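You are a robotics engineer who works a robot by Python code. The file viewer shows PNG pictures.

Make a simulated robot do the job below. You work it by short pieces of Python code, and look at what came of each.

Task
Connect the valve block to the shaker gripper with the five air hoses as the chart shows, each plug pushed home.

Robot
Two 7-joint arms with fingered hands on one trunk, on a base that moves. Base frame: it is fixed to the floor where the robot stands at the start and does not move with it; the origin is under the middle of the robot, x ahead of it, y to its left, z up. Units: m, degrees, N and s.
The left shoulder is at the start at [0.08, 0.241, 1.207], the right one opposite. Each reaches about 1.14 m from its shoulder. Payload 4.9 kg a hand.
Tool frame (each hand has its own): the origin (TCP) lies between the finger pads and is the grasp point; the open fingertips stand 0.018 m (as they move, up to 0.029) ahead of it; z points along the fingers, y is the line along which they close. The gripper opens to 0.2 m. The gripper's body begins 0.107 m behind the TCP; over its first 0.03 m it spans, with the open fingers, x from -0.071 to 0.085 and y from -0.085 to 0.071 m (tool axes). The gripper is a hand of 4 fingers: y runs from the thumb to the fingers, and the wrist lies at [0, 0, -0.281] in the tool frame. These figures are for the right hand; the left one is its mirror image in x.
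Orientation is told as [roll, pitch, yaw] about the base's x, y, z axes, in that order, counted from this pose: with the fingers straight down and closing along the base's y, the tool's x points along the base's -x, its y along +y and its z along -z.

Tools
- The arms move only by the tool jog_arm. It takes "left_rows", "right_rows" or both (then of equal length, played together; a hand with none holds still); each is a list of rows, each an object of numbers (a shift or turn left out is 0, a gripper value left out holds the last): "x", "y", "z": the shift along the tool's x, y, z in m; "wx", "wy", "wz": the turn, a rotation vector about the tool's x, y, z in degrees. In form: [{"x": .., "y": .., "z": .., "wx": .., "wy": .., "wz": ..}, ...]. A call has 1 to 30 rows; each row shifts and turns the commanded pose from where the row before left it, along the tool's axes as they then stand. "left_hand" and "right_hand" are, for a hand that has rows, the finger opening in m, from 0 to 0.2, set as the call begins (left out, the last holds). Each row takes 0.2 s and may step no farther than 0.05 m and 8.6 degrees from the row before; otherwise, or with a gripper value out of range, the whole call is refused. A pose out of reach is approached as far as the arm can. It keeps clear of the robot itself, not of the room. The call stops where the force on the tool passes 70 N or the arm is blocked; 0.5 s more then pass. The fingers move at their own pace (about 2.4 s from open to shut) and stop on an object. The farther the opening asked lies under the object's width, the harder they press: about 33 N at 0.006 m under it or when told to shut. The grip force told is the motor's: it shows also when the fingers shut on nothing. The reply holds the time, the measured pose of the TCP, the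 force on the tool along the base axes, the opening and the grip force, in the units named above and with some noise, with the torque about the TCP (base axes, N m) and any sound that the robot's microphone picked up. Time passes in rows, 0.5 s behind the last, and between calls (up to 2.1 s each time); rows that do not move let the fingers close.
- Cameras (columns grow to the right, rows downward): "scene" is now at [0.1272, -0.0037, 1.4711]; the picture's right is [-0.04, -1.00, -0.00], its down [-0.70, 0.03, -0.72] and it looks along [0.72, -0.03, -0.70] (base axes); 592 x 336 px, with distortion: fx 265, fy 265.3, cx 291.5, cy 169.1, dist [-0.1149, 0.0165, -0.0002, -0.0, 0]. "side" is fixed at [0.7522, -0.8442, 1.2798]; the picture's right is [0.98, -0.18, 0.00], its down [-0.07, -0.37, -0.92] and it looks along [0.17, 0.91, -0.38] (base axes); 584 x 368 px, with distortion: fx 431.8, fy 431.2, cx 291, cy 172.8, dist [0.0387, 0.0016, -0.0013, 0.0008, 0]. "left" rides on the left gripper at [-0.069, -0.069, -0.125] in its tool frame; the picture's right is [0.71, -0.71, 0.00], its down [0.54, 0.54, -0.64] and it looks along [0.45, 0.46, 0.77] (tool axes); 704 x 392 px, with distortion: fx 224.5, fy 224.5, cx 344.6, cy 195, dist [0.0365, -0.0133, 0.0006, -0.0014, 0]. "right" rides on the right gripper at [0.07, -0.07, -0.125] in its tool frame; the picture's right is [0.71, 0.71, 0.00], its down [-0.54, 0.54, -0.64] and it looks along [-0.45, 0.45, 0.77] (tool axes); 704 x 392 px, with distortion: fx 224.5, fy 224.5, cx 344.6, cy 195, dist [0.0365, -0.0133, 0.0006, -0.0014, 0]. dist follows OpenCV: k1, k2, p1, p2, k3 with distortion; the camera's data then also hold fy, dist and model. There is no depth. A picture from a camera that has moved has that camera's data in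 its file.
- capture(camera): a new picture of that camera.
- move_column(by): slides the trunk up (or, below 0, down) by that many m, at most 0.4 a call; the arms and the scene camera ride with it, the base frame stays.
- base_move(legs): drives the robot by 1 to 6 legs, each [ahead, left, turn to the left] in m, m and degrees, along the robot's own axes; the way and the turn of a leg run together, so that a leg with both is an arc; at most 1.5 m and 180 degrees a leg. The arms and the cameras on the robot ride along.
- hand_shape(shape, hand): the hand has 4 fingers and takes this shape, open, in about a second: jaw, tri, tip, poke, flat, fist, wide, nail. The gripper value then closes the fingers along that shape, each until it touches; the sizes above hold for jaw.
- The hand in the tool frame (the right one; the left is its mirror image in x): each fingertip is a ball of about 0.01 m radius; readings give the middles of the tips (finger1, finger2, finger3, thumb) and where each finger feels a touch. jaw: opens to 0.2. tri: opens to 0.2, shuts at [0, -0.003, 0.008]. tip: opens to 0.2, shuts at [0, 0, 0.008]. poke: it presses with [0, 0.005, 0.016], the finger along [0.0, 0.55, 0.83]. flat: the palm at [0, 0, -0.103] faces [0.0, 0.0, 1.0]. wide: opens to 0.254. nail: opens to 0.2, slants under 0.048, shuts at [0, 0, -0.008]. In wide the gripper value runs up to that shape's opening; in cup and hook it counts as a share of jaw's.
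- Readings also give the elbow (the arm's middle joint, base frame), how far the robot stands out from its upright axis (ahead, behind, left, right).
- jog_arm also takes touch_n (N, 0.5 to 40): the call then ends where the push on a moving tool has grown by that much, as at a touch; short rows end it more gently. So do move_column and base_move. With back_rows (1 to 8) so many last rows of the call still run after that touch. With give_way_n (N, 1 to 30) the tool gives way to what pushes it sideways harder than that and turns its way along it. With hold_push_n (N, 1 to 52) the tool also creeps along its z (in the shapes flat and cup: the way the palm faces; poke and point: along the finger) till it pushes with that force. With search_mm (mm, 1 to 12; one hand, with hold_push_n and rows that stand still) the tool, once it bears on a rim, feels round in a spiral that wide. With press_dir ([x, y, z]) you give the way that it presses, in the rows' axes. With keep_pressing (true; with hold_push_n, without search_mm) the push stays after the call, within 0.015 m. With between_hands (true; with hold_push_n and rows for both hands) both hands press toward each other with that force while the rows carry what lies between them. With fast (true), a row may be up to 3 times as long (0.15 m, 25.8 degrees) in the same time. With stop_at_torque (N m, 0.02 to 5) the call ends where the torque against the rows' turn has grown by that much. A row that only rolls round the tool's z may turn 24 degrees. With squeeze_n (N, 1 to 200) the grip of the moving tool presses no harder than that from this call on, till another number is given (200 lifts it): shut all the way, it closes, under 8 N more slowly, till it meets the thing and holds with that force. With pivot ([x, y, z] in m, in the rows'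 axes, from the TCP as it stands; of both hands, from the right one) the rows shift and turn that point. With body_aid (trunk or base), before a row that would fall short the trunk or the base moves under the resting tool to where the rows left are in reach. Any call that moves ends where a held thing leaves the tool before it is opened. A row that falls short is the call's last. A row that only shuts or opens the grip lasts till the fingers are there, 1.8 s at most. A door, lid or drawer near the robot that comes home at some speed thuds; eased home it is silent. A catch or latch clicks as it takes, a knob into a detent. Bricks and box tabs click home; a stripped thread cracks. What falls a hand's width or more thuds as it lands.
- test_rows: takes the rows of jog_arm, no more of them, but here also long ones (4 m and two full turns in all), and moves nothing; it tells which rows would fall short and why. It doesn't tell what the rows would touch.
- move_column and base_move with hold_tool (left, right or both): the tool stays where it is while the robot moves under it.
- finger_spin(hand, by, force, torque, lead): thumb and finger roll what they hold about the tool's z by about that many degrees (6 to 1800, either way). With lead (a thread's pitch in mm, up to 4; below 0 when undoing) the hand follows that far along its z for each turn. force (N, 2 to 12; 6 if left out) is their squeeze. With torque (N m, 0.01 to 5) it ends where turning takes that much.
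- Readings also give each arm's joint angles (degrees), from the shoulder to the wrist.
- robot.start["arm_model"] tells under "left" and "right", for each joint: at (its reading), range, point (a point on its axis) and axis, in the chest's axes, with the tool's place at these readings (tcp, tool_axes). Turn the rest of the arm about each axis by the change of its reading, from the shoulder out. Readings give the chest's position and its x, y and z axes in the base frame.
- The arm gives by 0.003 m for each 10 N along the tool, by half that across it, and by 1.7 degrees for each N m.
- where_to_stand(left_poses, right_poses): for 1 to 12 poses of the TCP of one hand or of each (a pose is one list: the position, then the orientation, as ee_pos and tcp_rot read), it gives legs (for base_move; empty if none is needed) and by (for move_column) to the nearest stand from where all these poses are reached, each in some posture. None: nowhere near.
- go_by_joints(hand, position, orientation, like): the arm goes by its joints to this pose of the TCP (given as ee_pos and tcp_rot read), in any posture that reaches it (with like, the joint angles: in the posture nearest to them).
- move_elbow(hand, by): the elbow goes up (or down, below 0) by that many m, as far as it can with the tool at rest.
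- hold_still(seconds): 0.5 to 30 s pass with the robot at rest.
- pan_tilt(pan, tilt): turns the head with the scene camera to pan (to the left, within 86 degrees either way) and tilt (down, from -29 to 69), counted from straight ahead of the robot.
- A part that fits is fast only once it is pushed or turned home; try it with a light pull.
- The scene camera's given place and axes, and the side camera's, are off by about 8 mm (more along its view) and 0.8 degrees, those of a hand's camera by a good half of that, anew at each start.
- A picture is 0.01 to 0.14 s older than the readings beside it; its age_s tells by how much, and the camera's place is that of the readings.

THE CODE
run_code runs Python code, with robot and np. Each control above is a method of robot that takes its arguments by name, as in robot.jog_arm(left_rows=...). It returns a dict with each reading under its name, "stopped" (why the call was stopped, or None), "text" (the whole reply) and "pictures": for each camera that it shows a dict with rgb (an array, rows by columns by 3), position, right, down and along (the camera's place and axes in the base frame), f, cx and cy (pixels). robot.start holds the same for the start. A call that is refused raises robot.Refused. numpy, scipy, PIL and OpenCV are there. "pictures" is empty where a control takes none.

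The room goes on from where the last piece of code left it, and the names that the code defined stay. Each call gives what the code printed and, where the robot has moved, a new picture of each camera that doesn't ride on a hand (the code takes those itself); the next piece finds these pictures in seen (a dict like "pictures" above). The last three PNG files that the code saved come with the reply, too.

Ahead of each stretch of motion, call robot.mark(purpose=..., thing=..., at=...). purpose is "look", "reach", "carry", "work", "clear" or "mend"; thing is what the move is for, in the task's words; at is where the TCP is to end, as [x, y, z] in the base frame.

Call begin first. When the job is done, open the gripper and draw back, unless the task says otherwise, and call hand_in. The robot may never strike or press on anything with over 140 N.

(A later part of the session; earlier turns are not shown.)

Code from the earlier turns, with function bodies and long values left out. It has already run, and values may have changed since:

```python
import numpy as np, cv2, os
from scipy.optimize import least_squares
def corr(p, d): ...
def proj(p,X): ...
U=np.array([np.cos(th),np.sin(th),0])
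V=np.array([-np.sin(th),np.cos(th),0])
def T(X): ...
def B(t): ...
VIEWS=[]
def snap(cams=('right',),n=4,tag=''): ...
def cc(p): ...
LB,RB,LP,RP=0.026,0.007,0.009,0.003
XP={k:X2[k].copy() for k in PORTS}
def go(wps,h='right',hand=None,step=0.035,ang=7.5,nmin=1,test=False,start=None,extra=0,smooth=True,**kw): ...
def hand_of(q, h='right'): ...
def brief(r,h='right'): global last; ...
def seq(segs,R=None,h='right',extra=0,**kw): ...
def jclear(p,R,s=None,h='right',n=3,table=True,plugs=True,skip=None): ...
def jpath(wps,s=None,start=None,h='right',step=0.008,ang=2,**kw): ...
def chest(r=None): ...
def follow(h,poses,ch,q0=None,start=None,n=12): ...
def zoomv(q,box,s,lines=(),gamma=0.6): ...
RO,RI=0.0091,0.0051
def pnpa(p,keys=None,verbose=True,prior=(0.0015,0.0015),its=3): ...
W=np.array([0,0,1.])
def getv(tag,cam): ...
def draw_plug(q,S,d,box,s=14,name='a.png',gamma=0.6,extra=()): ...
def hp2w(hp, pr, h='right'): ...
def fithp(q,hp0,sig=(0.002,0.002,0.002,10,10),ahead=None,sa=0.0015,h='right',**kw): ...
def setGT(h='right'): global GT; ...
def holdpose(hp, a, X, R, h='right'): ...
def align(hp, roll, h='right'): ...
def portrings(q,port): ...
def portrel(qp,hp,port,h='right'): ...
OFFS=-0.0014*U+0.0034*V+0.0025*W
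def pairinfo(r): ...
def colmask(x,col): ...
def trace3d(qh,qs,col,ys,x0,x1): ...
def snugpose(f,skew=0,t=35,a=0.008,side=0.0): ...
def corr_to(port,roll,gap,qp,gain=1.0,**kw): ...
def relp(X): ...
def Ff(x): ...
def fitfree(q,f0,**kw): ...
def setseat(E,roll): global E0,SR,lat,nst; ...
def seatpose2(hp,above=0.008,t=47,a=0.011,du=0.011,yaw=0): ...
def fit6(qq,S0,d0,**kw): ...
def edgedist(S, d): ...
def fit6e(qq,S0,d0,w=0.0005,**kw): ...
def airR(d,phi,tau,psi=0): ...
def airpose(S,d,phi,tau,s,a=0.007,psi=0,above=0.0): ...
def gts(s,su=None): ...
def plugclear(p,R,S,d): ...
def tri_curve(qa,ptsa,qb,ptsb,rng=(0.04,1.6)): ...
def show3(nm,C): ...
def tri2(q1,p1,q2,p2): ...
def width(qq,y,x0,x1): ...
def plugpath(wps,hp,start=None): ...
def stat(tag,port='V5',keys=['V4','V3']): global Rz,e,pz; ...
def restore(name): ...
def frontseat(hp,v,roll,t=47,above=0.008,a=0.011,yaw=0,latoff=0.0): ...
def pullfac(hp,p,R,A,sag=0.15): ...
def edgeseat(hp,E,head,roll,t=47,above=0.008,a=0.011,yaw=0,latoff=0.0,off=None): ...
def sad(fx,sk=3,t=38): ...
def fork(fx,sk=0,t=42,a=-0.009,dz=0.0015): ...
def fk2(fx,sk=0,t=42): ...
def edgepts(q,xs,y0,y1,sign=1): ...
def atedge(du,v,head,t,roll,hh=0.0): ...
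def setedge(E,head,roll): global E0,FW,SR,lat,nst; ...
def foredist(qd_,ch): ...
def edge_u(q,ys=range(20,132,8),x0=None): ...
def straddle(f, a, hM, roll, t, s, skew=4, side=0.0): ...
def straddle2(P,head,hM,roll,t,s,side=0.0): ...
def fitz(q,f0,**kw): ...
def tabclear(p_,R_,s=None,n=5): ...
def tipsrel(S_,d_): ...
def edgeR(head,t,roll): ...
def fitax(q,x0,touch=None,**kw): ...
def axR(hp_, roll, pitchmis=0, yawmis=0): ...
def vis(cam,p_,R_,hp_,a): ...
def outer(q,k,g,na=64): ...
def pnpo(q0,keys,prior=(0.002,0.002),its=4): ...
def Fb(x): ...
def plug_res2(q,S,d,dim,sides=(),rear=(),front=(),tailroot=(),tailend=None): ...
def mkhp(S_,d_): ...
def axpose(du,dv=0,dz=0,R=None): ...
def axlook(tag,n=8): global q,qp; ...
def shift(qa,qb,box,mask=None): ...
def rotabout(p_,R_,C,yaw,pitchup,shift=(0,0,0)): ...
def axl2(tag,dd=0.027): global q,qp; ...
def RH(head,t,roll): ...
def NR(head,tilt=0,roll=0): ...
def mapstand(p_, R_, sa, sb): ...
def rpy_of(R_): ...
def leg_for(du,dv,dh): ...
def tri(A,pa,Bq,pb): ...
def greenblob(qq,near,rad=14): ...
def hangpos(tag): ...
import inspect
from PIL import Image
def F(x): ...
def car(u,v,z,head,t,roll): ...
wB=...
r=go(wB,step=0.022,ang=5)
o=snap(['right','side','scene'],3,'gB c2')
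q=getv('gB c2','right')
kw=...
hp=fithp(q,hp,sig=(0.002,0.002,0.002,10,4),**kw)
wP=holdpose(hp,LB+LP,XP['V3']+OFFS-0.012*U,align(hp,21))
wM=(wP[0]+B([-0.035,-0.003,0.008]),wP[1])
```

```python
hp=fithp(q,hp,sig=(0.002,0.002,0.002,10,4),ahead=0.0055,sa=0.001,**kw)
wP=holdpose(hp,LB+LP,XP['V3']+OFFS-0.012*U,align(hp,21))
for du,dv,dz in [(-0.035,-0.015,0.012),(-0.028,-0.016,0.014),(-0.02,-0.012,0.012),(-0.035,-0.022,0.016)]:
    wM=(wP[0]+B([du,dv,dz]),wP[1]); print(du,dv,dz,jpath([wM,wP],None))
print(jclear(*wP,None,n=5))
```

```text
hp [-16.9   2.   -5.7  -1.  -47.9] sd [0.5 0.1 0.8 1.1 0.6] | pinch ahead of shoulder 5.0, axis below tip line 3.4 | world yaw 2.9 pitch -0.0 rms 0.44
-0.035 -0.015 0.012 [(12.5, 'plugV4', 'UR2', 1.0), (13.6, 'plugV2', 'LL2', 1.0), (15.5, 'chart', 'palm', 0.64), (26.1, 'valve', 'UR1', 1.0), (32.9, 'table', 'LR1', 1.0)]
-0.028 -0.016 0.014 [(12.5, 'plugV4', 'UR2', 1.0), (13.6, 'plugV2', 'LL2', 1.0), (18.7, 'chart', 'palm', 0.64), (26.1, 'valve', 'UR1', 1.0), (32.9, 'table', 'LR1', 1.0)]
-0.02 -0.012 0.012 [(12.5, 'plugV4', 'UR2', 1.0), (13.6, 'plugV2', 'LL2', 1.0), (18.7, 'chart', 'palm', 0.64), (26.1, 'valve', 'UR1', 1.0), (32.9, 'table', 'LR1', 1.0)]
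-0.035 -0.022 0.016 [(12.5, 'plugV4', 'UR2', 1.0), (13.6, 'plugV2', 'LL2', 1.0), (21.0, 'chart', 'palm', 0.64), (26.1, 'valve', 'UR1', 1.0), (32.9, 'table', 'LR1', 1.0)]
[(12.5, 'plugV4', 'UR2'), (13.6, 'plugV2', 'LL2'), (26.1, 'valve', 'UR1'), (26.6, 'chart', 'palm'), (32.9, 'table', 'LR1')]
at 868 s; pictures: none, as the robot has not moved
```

```python
wM=(wP[0]+B([-0.028,-0.016,0.014]),wP[1])
r=go([wM,wP],step=0.014,ang=4,nmin=8); pairinfo(r)
o=snap(['right','side'],6,'gB p1'); q=getv('gB p1','right'); setGT()
Image.fromarray(zoomv(q,(270,100,440,230),8)).save('c.png')
draw_plug(q,*hp2w(hp,hand_of(q)),(328,126,384,190),s=11,extra=portrings(q,'V3'))
e=portrel(q,hp,'V3')
```

```text
t 869.9 stop None | T [ 0.9227 -0.3325  0.8625] rpy [50.1, -14.0, -31.8] F [-0.4 -0.1  0. ] M [ 0.03 -0.01  0.01] open 0.0177 grip 11.2 q [-18.1, 14.9, 2.0, 74.2, 2.3, -37.5, -21.5] elb [ 0.31 -0.52  1.09] {'right_touch': [[0.013, 0.0012, 0.007], None, None, [0.0029, -0.011, 0.0072]], "right joints allow a turn about the tool's z of": [320.0, -290.0], 'stops so far': 1}
 settled [ 0.9209 -0.3325  0.8639] err [-0.3 -1.6 -0.3] [-0.2   0.01  0.06]
[[-8.9, 16.4, -7.2], [5.2, 7.4, -2.8], [5.4, -7.7, -2.3], [-12.2, -12.3, -7.1]] [[-8.3, 10.0, -7.0], None, None, [-9.8, -5.7, -7.2]] pair 28.9
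tip rel port: depth -13.7 v 1.7 z 2.2 | yaw 0.1 pitch -0.0
at 870 s; pictures: scene, side, c.png, a.png
```

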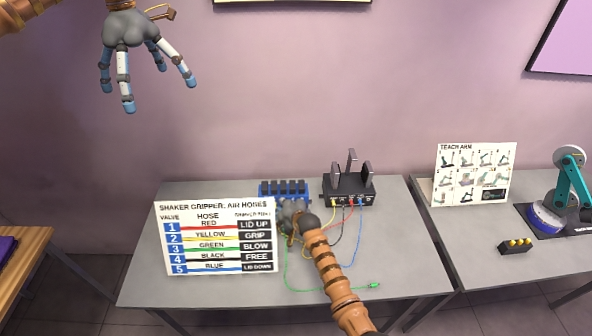

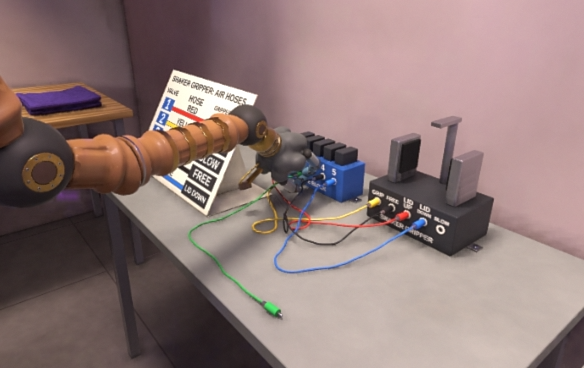

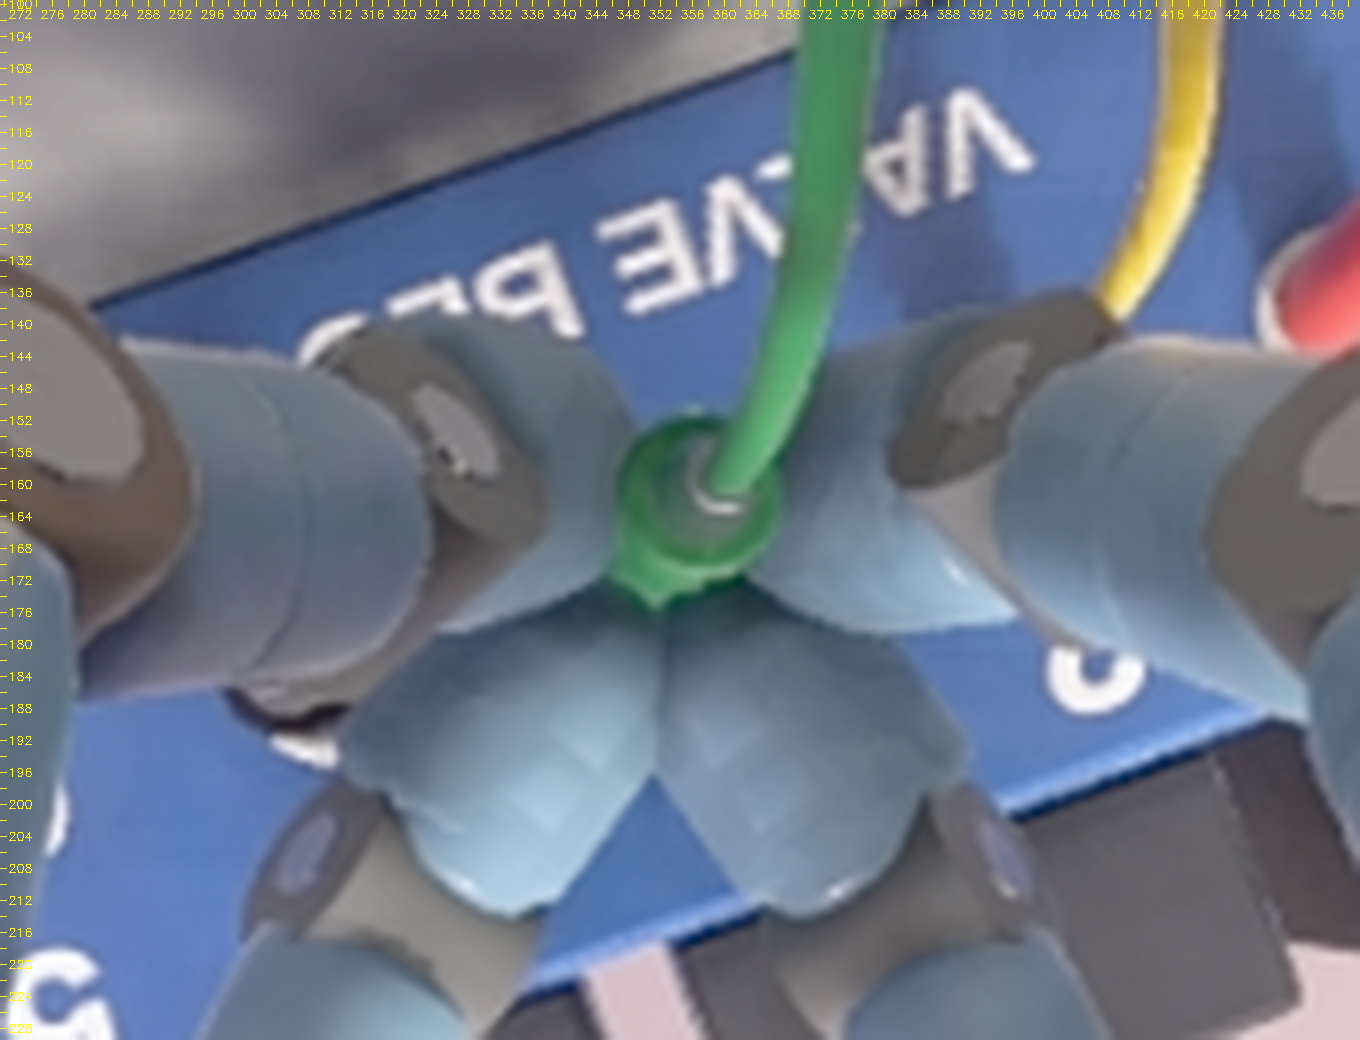

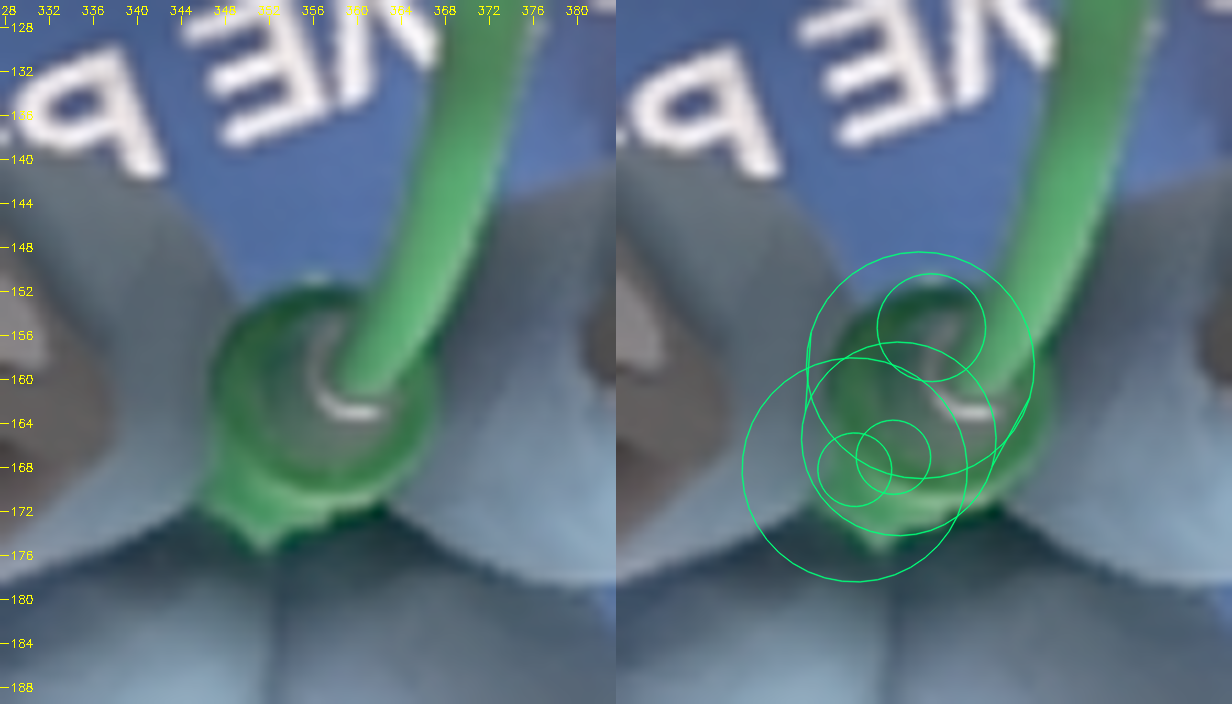

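```python
Image.fromarray(zoomv(q,(336,142,378,184),24)).save('a.png')
for i,v_ in enumerate(VIEWS):
    if v_['cam']=='right':
        c=T(v_['position']); a=T(v_['along'])
        if 0.70<c[0]<0.9 and -0.45<c[1]<-0.2 and c[2]<1.0 and a[0]>0.7:
            px=np.array(proj(cc(v_),np.array([XP['V1'],XP['V3'],XP['V5']]))).round().astype(int).tolist()
            print(i,v_['tag'],np.round(c,3),np.round(a,2),px,v_['read'].get('right_opening'))
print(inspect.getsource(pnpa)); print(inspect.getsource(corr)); print({k:np.round(T(v),4).tolist() for k,v in XP.items()})
```

```text
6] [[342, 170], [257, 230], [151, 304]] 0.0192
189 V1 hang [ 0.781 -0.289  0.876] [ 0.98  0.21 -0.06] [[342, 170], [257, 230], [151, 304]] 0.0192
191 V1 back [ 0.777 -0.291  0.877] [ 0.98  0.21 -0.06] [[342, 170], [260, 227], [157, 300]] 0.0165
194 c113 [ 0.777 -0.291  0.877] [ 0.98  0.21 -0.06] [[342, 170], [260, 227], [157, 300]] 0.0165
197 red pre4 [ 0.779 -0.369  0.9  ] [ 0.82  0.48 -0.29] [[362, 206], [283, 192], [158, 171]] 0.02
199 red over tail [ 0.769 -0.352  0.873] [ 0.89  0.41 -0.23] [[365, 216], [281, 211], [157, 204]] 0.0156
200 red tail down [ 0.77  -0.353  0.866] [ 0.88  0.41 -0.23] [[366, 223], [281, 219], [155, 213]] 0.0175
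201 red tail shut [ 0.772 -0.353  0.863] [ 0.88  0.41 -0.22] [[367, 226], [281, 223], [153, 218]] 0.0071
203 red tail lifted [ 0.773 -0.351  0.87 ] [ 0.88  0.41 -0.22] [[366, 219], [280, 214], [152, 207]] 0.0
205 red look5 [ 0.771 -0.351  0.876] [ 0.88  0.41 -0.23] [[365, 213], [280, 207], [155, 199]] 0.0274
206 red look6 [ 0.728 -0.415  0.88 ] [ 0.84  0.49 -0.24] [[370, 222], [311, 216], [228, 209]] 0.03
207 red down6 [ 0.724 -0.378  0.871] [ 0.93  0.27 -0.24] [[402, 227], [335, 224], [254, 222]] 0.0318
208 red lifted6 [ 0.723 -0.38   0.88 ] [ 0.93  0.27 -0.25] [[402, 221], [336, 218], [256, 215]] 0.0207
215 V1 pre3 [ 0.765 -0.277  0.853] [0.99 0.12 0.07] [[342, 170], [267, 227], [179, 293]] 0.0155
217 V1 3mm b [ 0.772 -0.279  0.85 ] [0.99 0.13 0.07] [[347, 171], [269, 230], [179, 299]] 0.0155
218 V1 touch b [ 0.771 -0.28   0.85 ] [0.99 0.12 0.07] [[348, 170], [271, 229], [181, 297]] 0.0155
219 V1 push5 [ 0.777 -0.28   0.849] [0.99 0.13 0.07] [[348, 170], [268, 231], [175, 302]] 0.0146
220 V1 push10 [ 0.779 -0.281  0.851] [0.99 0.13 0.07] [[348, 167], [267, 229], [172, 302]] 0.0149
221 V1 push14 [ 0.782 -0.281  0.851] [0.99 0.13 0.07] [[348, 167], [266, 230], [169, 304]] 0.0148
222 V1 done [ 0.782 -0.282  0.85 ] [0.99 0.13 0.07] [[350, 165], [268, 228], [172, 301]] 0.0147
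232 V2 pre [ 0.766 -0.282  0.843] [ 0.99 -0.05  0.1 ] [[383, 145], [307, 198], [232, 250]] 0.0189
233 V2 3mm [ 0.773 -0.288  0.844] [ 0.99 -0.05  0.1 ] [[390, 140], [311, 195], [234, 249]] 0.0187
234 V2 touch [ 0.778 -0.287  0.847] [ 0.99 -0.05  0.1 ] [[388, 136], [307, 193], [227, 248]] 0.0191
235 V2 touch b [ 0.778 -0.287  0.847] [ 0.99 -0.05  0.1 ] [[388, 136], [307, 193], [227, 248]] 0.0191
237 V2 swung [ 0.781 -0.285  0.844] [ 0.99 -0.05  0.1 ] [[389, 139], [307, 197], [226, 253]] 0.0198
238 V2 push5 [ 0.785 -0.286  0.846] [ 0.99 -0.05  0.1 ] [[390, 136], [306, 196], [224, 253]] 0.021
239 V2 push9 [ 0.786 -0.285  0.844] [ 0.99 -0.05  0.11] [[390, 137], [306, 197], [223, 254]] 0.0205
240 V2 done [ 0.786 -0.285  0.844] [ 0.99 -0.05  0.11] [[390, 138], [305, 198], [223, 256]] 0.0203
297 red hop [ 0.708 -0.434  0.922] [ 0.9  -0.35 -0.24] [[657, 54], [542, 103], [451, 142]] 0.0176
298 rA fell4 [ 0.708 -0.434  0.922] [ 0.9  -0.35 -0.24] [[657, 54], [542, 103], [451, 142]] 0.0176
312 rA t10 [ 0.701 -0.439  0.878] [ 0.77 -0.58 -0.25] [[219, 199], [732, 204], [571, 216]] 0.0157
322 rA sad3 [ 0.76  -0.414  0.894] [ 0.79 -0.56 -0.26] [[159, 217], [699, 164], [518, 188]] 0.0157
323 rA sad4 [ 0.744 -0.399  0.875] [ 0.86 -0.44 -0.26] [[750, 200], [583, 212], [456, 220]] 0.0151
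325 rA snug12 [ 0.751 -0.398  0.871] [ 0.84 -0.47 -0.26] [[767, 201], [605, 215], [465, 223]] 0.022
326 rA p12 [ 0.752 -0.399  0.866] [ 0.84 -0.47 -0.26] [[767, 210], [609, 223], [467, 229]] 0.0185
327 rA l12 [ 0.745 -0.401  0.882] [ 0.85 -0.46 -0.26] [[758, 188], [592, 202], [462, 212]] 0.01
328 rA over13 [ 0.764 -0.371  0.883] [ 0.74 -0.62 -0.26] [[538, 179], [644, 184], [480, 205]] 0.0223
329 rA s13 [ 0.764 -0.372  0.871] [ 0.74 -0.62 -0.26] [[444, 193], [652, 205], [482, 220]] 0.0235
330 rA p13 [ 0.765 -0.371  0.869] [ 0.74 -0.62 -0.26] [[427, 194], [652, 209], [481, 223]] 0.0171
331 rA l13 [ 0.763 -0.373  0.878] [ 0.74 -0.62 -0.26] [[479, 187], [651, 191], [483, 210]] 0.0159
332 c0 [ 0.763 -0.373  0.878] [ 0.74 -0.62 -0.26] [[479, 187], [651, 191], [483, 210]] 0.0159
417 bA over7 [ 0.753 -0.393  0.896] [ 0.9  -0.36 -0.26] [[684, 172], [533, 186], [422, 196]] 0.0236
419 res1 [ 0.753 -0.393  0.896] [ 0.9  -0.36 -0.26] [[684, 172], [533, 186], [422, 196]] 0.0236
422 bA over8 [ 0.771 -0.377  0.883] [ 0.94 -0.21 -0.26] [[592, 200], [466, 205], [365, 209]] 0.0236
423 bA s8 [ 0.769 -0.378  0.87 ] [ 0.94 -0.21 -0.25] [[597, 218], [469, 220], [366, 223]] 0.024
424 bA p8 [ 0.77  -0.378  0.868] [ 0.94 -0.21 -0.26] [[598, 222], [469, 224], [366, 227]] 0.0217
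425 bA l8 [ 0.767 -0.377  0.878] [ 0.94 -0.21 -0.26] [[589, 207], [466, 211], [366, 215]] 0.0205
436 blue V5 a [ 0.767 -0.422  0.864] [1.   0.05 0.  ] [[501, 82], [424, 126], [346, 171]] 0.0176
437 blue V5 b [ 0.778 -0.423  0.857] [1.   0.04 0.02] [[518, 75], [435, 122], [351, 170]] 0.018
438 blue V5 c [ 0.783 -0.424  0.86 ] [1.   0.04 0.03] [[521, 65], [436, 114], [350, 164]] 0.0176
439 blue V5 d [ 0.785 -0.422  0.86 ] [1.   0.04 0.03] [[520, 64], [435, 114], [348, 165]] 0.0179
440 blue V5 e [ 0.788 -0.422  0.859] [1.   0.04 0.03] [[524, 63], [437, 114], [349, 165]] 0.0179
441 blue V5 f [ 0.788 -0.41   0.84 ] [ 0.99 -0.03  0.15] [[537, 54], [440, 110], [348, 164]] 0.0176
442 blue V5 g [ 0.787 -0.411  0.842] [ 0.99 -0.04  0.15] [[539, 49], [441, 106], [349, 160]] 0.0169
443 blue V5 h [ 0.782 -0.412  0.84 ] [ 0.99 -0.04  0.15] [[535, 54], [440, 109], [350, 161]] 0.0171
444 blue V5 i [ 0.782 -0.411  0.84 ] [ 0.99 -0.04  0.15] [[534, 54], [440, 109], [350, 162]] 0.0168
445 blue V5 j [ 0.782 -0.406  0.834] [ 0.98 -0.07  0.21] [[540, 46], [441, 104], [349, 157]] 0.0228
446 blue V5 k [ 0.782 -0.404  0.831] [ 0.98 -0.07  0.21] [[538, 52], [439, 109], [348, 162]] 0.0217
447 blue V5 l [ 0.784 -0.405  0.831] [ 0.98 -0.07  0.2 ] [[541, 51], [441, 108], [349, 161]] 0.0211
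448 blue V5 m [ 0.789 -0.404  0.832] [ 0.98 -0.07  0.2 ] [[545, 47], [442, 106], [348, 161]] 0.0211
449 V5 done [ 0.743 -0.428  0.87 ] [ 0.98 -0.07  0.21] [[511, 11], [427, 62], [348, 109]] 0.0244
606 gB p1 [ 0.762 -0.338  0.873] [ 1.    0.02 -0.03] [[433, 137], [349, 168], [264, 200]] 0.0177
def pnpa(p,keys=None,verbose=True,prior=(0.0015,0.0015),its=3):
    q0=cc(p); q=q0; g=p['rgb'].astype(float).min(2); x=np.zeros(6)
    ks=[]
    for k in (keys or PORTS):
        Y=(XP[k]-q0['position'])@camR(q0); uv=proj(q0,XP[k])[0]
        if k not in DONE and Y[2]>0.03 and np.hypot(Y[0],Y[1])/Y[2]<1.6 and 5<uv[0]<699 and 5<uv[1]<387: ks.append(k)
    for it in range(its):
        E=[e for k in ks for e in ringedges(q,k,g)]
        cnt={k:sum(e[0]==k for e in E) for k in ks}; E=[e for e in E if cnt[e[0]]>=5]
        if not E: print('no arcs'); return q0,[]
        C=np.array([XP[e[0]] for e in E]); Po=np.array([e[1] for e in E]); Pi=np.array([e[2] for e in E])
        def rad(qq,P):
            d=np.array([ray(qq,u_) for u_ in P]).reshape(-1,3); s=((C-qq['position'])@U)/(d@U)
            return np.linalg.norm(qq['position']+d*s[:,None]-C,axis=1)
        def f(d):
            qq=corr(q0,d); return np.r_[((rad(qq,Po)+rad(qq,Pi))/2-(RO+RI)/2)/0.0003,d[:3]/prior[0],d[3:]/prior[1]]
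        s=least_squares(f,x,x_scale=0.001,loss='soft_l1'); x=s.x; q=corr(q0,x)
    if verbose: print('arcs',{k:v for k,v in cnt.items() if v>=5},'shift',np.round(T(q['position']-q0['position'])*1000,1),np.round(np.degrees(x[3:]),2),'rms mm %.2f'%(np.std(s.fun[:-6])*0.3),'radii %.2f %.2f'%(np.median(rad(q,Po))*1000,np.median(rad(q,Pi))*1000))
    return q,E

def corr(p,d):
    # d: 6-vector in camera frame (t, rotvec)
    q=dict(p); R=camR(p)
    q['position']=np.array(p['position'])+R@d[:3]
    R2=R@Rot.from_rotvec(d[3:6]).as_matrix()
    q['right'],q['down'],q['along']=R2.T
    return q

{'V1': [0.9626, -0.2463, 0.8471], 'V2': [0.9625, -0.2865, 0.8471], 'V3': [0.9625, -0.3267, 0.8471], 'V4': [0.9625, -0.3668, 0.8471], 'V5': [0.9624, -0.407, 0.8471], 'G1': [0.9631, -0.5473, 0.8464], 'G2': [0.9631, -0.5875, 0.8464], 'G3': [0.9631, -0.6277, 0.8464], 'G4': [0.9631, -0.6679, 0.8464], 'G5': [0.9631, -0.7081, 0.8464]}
at 870 s; pictures: a.png
```

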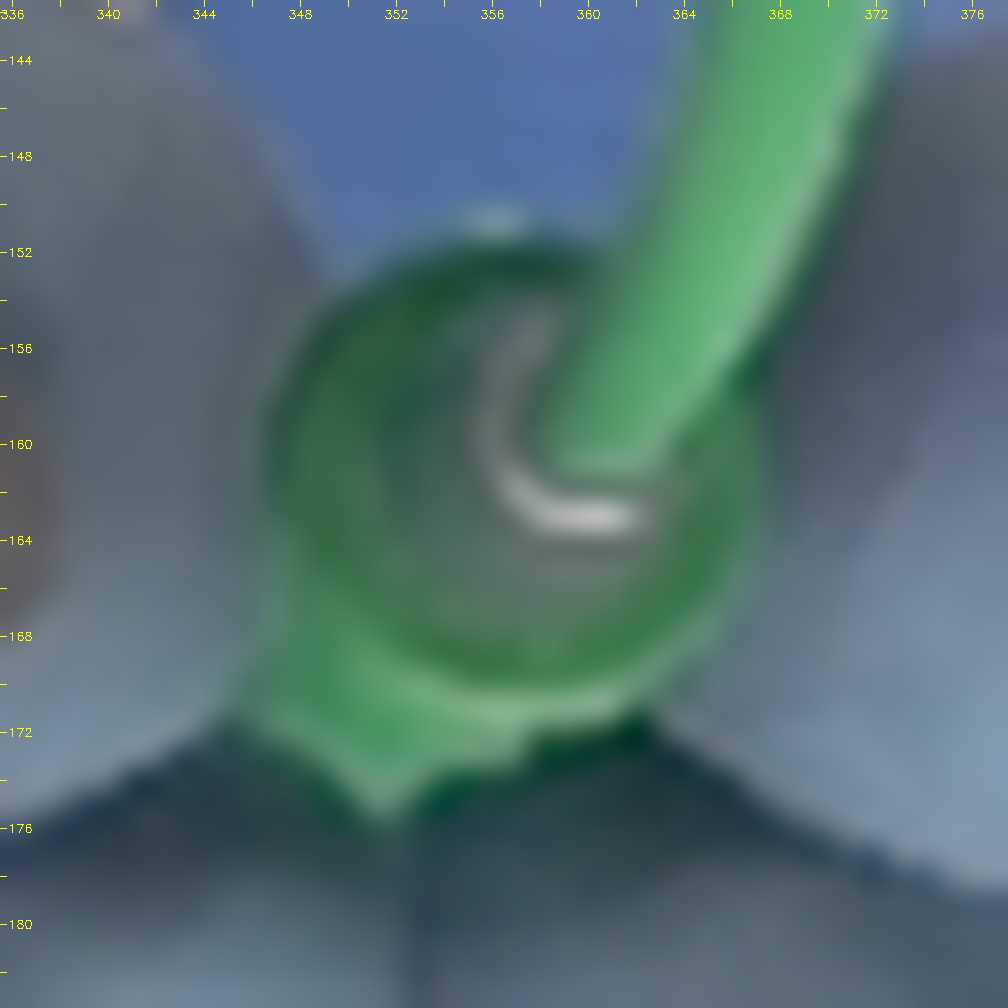

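```python
def facetex(qq,u,v0=-0.20,v1=-0.45,z0=0.885,z1=0.795,s=5000):
    vs=v0-np.arange(int((v0-v1)*s))/s; zs=z0-np.arange(int((z0-z1)*s))/s
    VV,ZZ=np.meshgrid(vs,zs); X=(u*U+VV[...,None]*V+ZZ[...,None]*W).reshape(-1,3)
    uv=np.array(proj(qq,X)).reshape(len(zs),len(vs),2).astype(np.float32)
    return cv2.remap(qq['rgb'],uv[...,0],uv[...,1],cv2.INTER_CUBIC)
def ringsdraw(im,keys,v0=-0.20,z0=0.885,s=5000):
    im=im.copy()
    for k in keys:
        c=T(XP[k]); cv2.circle(im,(int((v0-c[1])*s),int((z0-c[2])*s)),int(RO*s),(0,255,0),1,cv2.LINE_AA)
    return im
VK=['V1','V2','V3','V4','V5']
refs={}
for i,keys in [(232,['V3','V4','V5']),(436,['V2','V3','V4']),(422,['V2','V3','V4','V5'])]:
    try: refs[i]=pnpo(cc(VIEWS[i]),keys)
    except Exception as e: print(i,e)
Image.fromarray(np.vstack([ringsdraw(facetex(refs[i],0.9625),VK) for i in refs])).save('a.png')
Image.fromarray(ringsdraw(facetex(q,0.9625),VK)).save('b.png')
```

```text
{'V3': 29, 'V4': 41, 'V5': 0} shift [-2.5 -1.2 -2.2] [ 0.01 -0.02 -0.04] rms 0.44 radius 9.07
{'V2': 47, 'V3': 64, 'V4': 26} shift [-0.1 -1.9 -2.4] [ 0.01 -0.   -0.14] rms 0.20 radius 9.14
{'V2': 17, 'V3': 0, 'V4': 59, 'V5': 37} shift [ 1.   1.1 -2.1] [ 0.03 -0.9   0.26] rms 0.71 radius 9.03
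at 870 s; pictures: a.png, b.png
```

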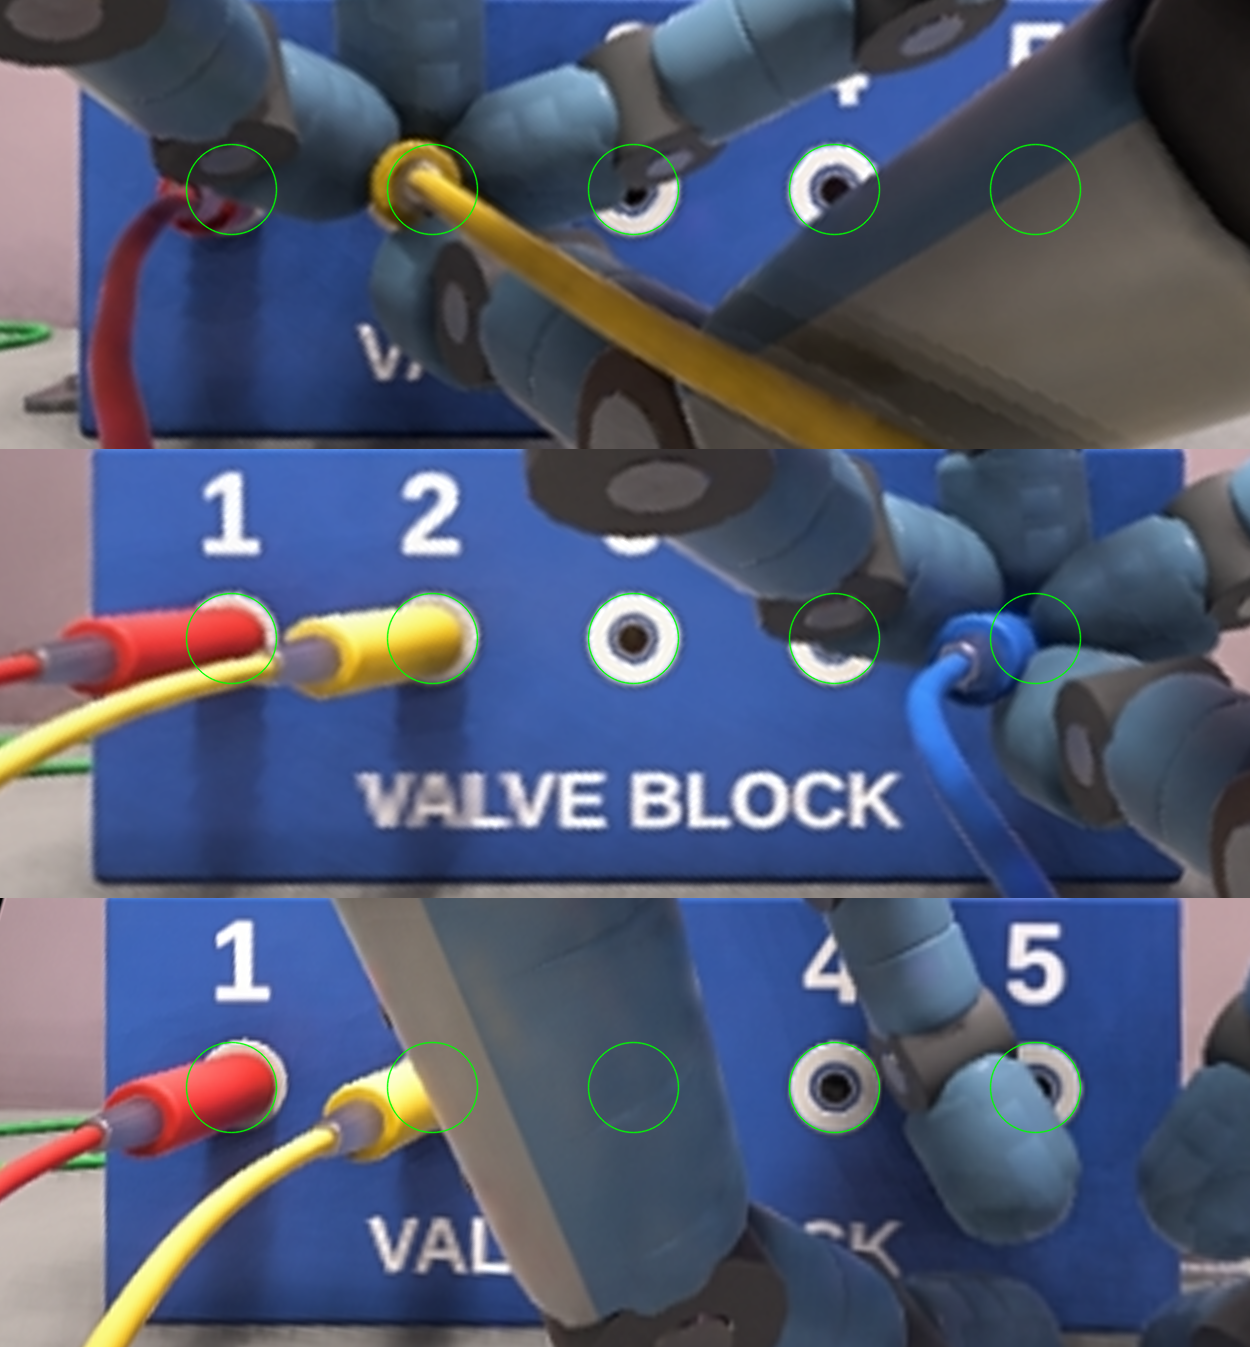

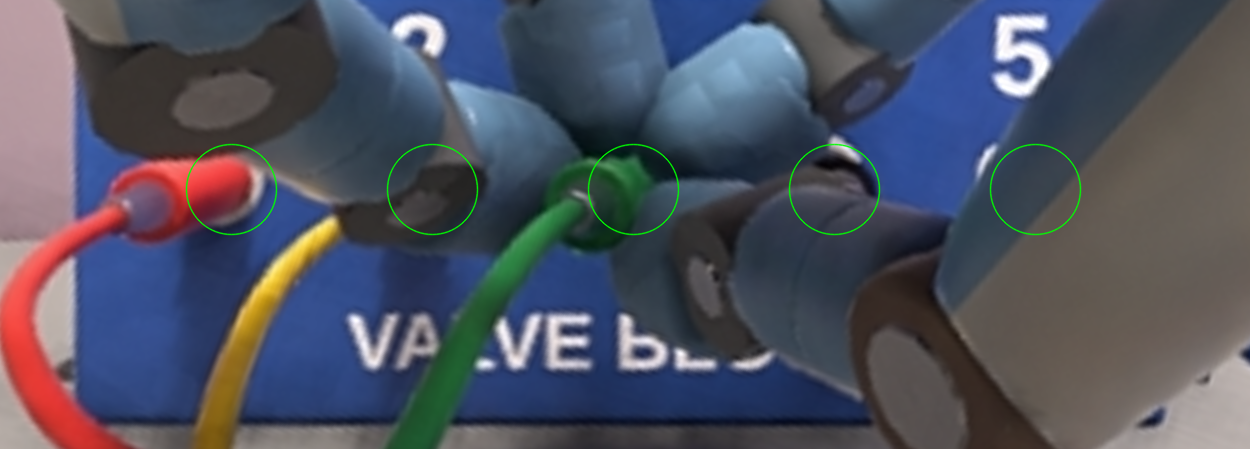

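```python
def white(im): return np.clip((im.astype(np.float32).min(2)-90)/110,0,1)
REFV=white(facetex(refs[436],0.9625)); REFV5=white(facetex(refs[422],0.9625))
def texpnp(q0,patches,u=0.9625,v0=-0.20,z0=0.885,s=5000,prior=(0.002,0.002),tex=facetex,its=2):
    qq=q0; x=np.zeros(6)
    for it in range(its):
        cur=white(tex(qq,u)); Xs=[];Ps=[]
        for ref,(x0,y0,x1,y1) in patches:
            m=22 if it==0 else 6; t_=ref[y0:y1,x0:x1]; ya=max(y0-m,0); sub=cur[ya:y1+m,x0-m:x1+m]
            c=cv2.matchTemplate(sub,t_,cv2.TM_CCOEFF_NORMED); iy,ix=np.unravel_index(c.argmax(),c.shape)
            f_=lambda a,b,c_:0.5*(a-c_)/(a-2*b+c_)
            dx=ix-m+(f_(c[iy,ix-1],c[iy,ix],c[iy,ix+1]) if 0<ix<c.shape[1]-1 else 0); dy=iy-(y0-ya)+(f_(c[iy-1,ix],c[iy,ix],c[iy+1,ix]) if 0<iy<c.shape[0]-1 else 0)
            cx,cy=(x0+x1)/2,(y0+y1)/2
            if it==its-1 or it==0: print('  patch',x0,'ncc %.2f shift mm %.2f %.2f'%(c.max(),dx/s*1000,dy/s*1000))
            if c.max()<0.6: continue
            Xs.append(B([u,v0-cx/s,z0-cy/s])); Ps.append(proj(qq,B([u,v0-(cx+dx)/s,z0-(cy+dy)/s]))[0])
        Xs=np.array(Xs);Ps=np.array(Ps)
        o_=least_squares(lambda d:np.r_[(np.array(proj(corr(q0,d),Xs))-Ps).ravel()/0.25,d[:3]/prior[0],d[3:]/prior[1]],x,x_scale=0.001,loss='soft_l1'); x=o_.x; qq=corr(q0,x)
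    print('shift',np.round(T(qq['position']-q0['position'])*1000,1),np.round(np.degrees(x[3:]),2)); return qq
PV3=[(REFV,(352,314,432,388)),(REFV,(510,314,615,388)),(REFV,(622,314,690,388)),(REFV,(396,14,452,52)),(REFV5,(1000,18,1060,112))]
qp=texpnp(q,PV3)
kw=dict(rear=[(346.6,161),(347.8,165.7),(351.5,169.3),(357.5,170.8),(362.5,169.2),(366.3,165),(367.6,160.5),(360,151.6),(355.5,151.3),(350,153.8),(347.5,157.5)],front=[(345,171),(348,173.5),(351.3,175.5)],tailend=(360.3,159))
hp0=hp.copy()
hp=fithp(q,hp0,sig=(0.002,0.002,0.002,10,4),ahead=0.0055,sa=0.001,**kw)
kw2=dict(kw); kw2.pop('front'); hp2=fithp(q,hp0,sig=(0.002,0.002,0.002,10,4),ahead=0.0055,sa=0.001,**kw2)
portrel(qp,hp,'V3'); portrel(qp,hp2,'V3')
draw_plug(qp,*hp2w(hp2,hand_of(qp)),(336,142,378,184),s=16,extra=portrings(qp,'V3'))
Image.fromarray(ringsdraw(facetex(qp,0.9625),VK)).save('b.png')
```

```text
patch 352 ncc 0.91 shift mm -2.63 -1.91
  patch 510 ncc 0.93 shift mm -2.67 -1.88
  patch 622 ncc 0.76 shift mm -2.69 -1.79
  patch 396 ncc 0.96 shift mm -2.47 -1.92
  patch 1000 ncc 0.96 shift mm -2.83 -1.99
  patch 352 ncc 0.91 shift mm -0.02 0.01
  patch 510 ncc 0.94 shift mm -0.03 0.04
  patch 622 ncc 0.76 shift mm -0.04 0.13
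  patch 396 ncc 0.96 shift mm 0.12 -0.07
  patch 1000 ncc 0.96 shift mm -0.09 -0.12
shift [-0.2 -2.6 -1.9] [-0.01 -0.02  0.01]
hp [-15.9   3.3  -4.2  -9.  -49.5] sd [0.5 0.1 0.7 1.3 0.6] | pinch ahead of shoulder 5.8, axis below tip line 2.2 | world yaw -4.1 pitch -3.6 rms 0.38
hp [-15.9   3.3  -4.3 -11.2 -51.4] sd [0.5 0.1 0.7 2.3 1.4] | pinch ahead of shoulder 5.7, axis below tip line 2.5 | world yaw -4.5 pitch -5.9 rms 0.31
tip rel port: depth -14.6 v -2.9 z 0.2 | yaw -4.1 pitch -3.6
tip rel port: depth -14.7 v -3.0 z -1.3 | yaw -4.5 pitch -5.9
at 870 s; pictures: a.png, b.png
```

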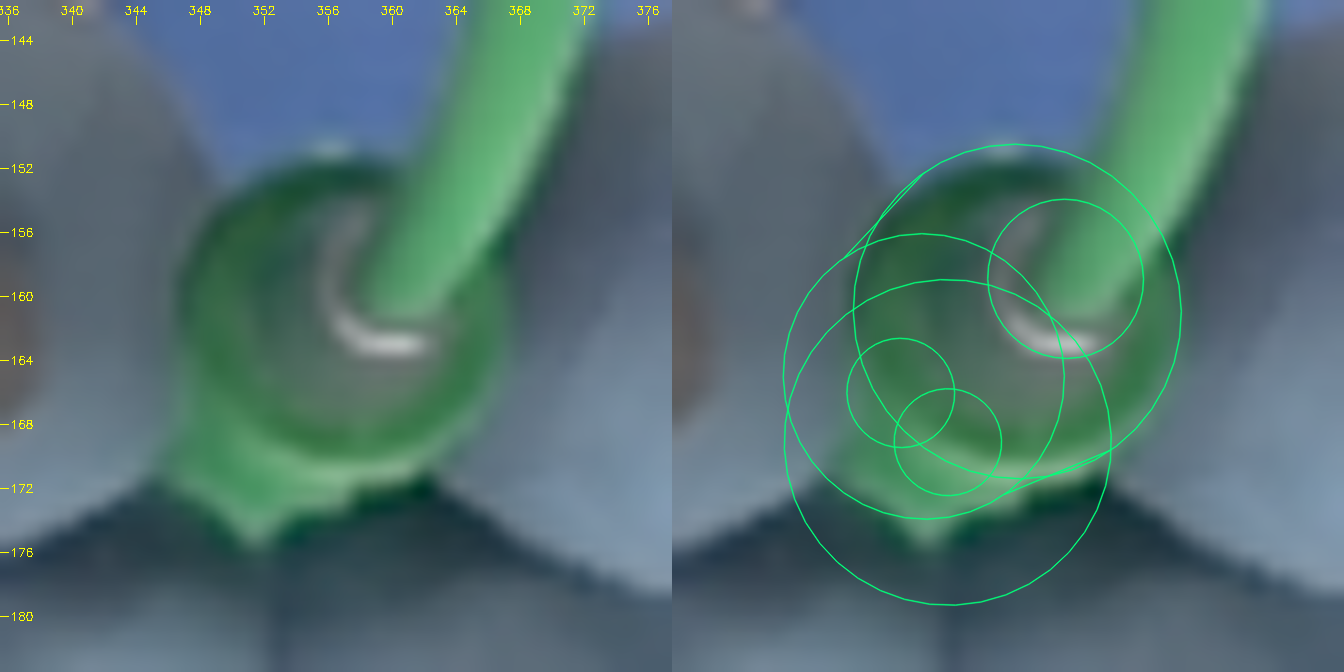

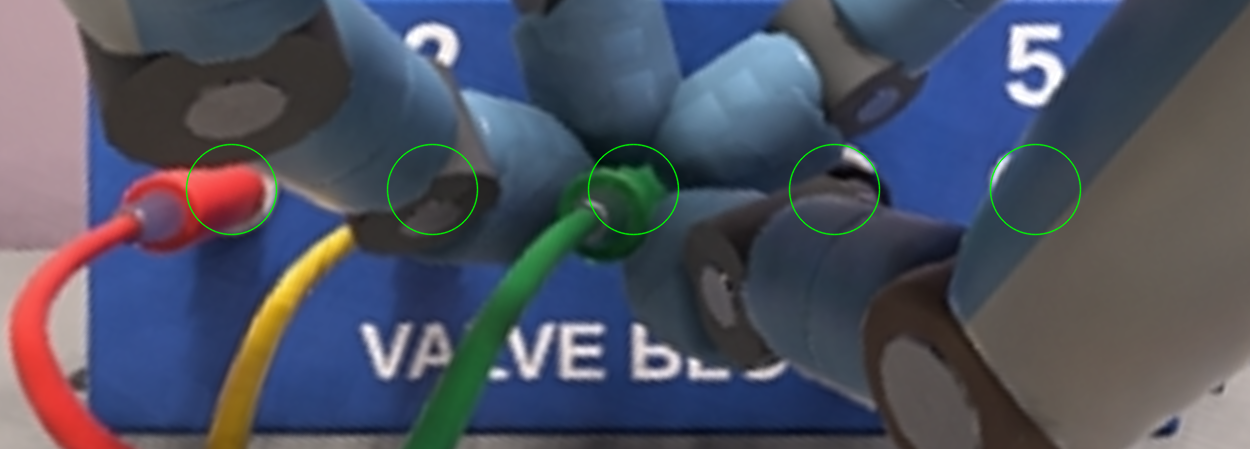

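```python
hp=(hp+hp2)/2; print(hp)
w_=corr_to('V3',21,0.0045,qp)
print(jpath([w_],None))
robot.mark(purpose='work',thing='green hose plug into valve 3',at=(w_[0]+0.0135*U).tolist())
r=go([w_],step=0.004,ang=2.5,touch_n=5); pairinfo(r)
o=snap(['right'],6,'gB p2'); q=getv('gB p2','right'); setGT()
qp=texpnp(q,PV3); portrel(qp,hp,'V3')
draw_plug(qp,*hp2w(hp,hand_of(qp)),(336,142,378,184),s=16,extra=portrings(qp,'V3'))
```

```text
[ -0.0159   0.0033  -0.0042 -10.1314 -50.4135]
move [ 9.4  0.8 -1.8] [ 0.4 -4.8  4.3] [(9.5, 'plugV4', 'UR2'), (10.6, 'plugV2', 'LL2'), (16.6, 'valve', 'UR1')]
[(8.5, 'plugV4', 'UR2', 1.0), (10.6, 'plugV2', 'LL2', 1.0), (15.0, 'valve', 'UR1', 1.0), (27.6, 'table', 'LR0', 1.0), (29.8, 'chart', 'palm', 0.25)]
t 871.0 stop None | T [ 0.9332 -0.3309  0.8619] rpy [54.6, -16.1, -28.7] F [ 0.5 -0.1 -0.2] M [ 0.02 -0.    0.  ] open 0.0182 grip 11.5 q [-14.9, 15.1, -0.1, 71.1, 10.7, -30.5, -32.4] elb [ 0.32 -0.52  1.09] {'right_touch': [[0.0133, 0.0013, 0.0067], None, None, [0.0031, -0.0109, 0.007]], "right joints allow a turn about the tool's z of": [330.0, -290.0], 'stops so far': 1}
 settled [ 0.9316 -0.3322  0.8624] err [ 1.3 -0.4  0.4] [-0.04 -0.02 -0.21]
[[-8.9, 16.4, -7.2], [5.2, 7.4, -2.8], [5.4, -7.7, -2.3], [-11.2, -11.7, -7.2]] [[-8.5, 10.3, -6.7], None, None, [-9.9, -5.5, -7.0]] pair 28.2
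  patch 352 ncc 0.82 shift mm -2.42 -1.49
  patch 510 ncc 0.82 shift mm -2.33 -1.51
  patch 622 ncc 0.72 shift mm -1.86 -1.47
  patch 396 ncc 0.93 shift mm -2.14 -1.81
  patch 1000 ncc 0.55 shift mm -2.20 -1.94
  patch 352 ncc 0.82 shift mm -0.10 0.00
  patch 510 ncc 0.82 shift mm -0.18 -0.04
  patch 622 ncc 0.71 shift mm 0.15 -0.00
  patch 396 ncc 0.93 shift mm 0.11 0.02
  patch 1000 ncc 0.56 shift mm -0.61 -0.18
shift [ 1.  -1.8 -1.7] [-0.   -0.02 -0.03]
tip rel port: depth -1.9 v 0.3 z 0.5 | yaw -0.2 pitch 0.0
at 871 s; pictures: scene, side, a.png
```

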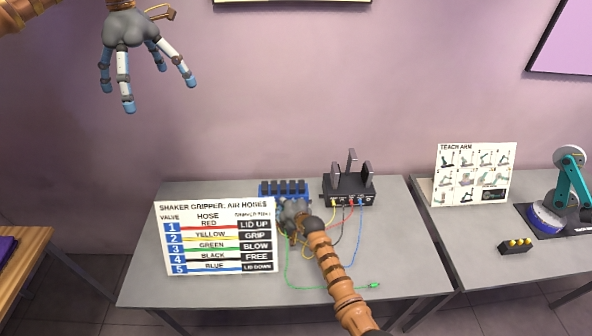

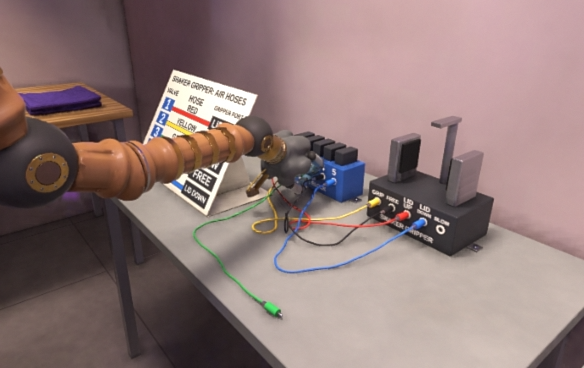

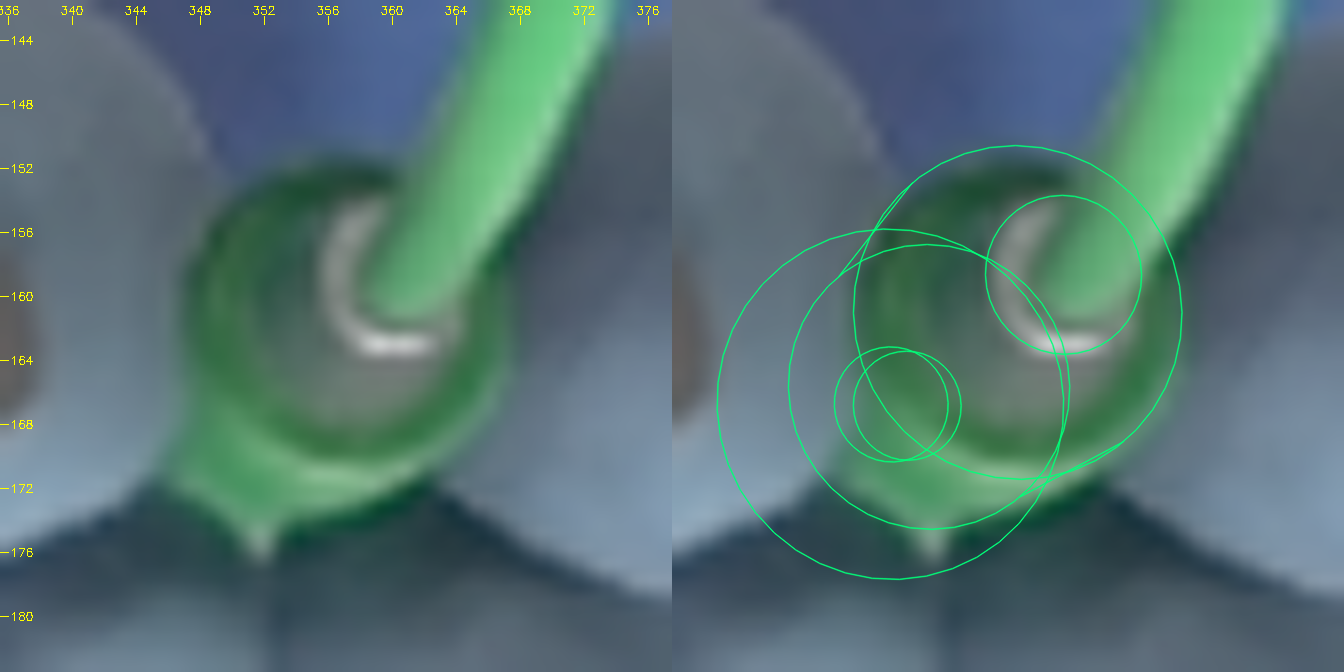

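```python
r=seq([((0.8,-0.3,-0.4),1),((8,0,0),5)],touch_n=3); pairinfo(r)
o=snap(['right'],6,'gB p3'); q=getv('gB p3','right'); setGT()
qp=texpnp(q,PV3); portrel(qp,hp,'V3')
draw_plug(qp,*hp2w(hp,hand_of(qp)),(336,142,378,184),s=16,extra=portrings(qp,'V3'))
```

```text
t 872.9 T [ 0.9398 -0.3315  0.8601] [54.6, -16.1, -28.7] F [-1.2 -0.7 -0.2] M [-0.01 -0.    0.  ] open 0.0174 grip 14.5 stop stopped in row 6 (right hand): the force on the tool changed by as much as was asked; the commanded pose now lies on the row's line, as far along as the tool got heard None
   touch [[12.0, 2.3, 6.8], None, None, [3.3, -9.4, 6.4]] tips [[17.4, 6.0, 6.4], [1.5, 8.9, 2.8], [-7.5, -2.4, 2.2], [-0.4, -16.2, 7.2]]
   > stops so far: 1
[[-8.1, 16.5, -6.4], [5.2, 7.4, -2.8], [3.6, -7.0, -2.2], [-11.2, -11.7, -7.2]] [[-6.9, 10.1, -6.8], None, None, [-9.0, -4.3, -6.4]] pair 28.5
  patch 352 ncc 0.81 shift mm -1.79 -0.89
  patch 510 ncc 0.77 shift mm -2.02 -0.88
  patch 622 ncc 0.69 shift mm -1.73 -0.82
  patch 396 ncc 0.85 shift mm -1.38 -0.67
  patch 1000 ncc 0.48 shift mm -2.65 -0.67
  patch 352 ncc 0.81 shift mm -0.10 -0.02
  patch 510 ncc 0.78 shift mm -0.27 -0.04
  patch 622 ncc 0.69 shift mm 0.10 0.00
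  patch 396 ncc 0.85 shift mm 0.26 0.05
  patch 1000 ncc 0.48 shift mm -0.75 -0.07
shift [-0.4 -1.8 -0.7] [-0.01 -0.   -0.07]
tip rel port: depth 5.1 v 0.6 z -0.0 | yaw -0.2 pitch 0.0
at 873 s; pictures: scene, side, a.png
```

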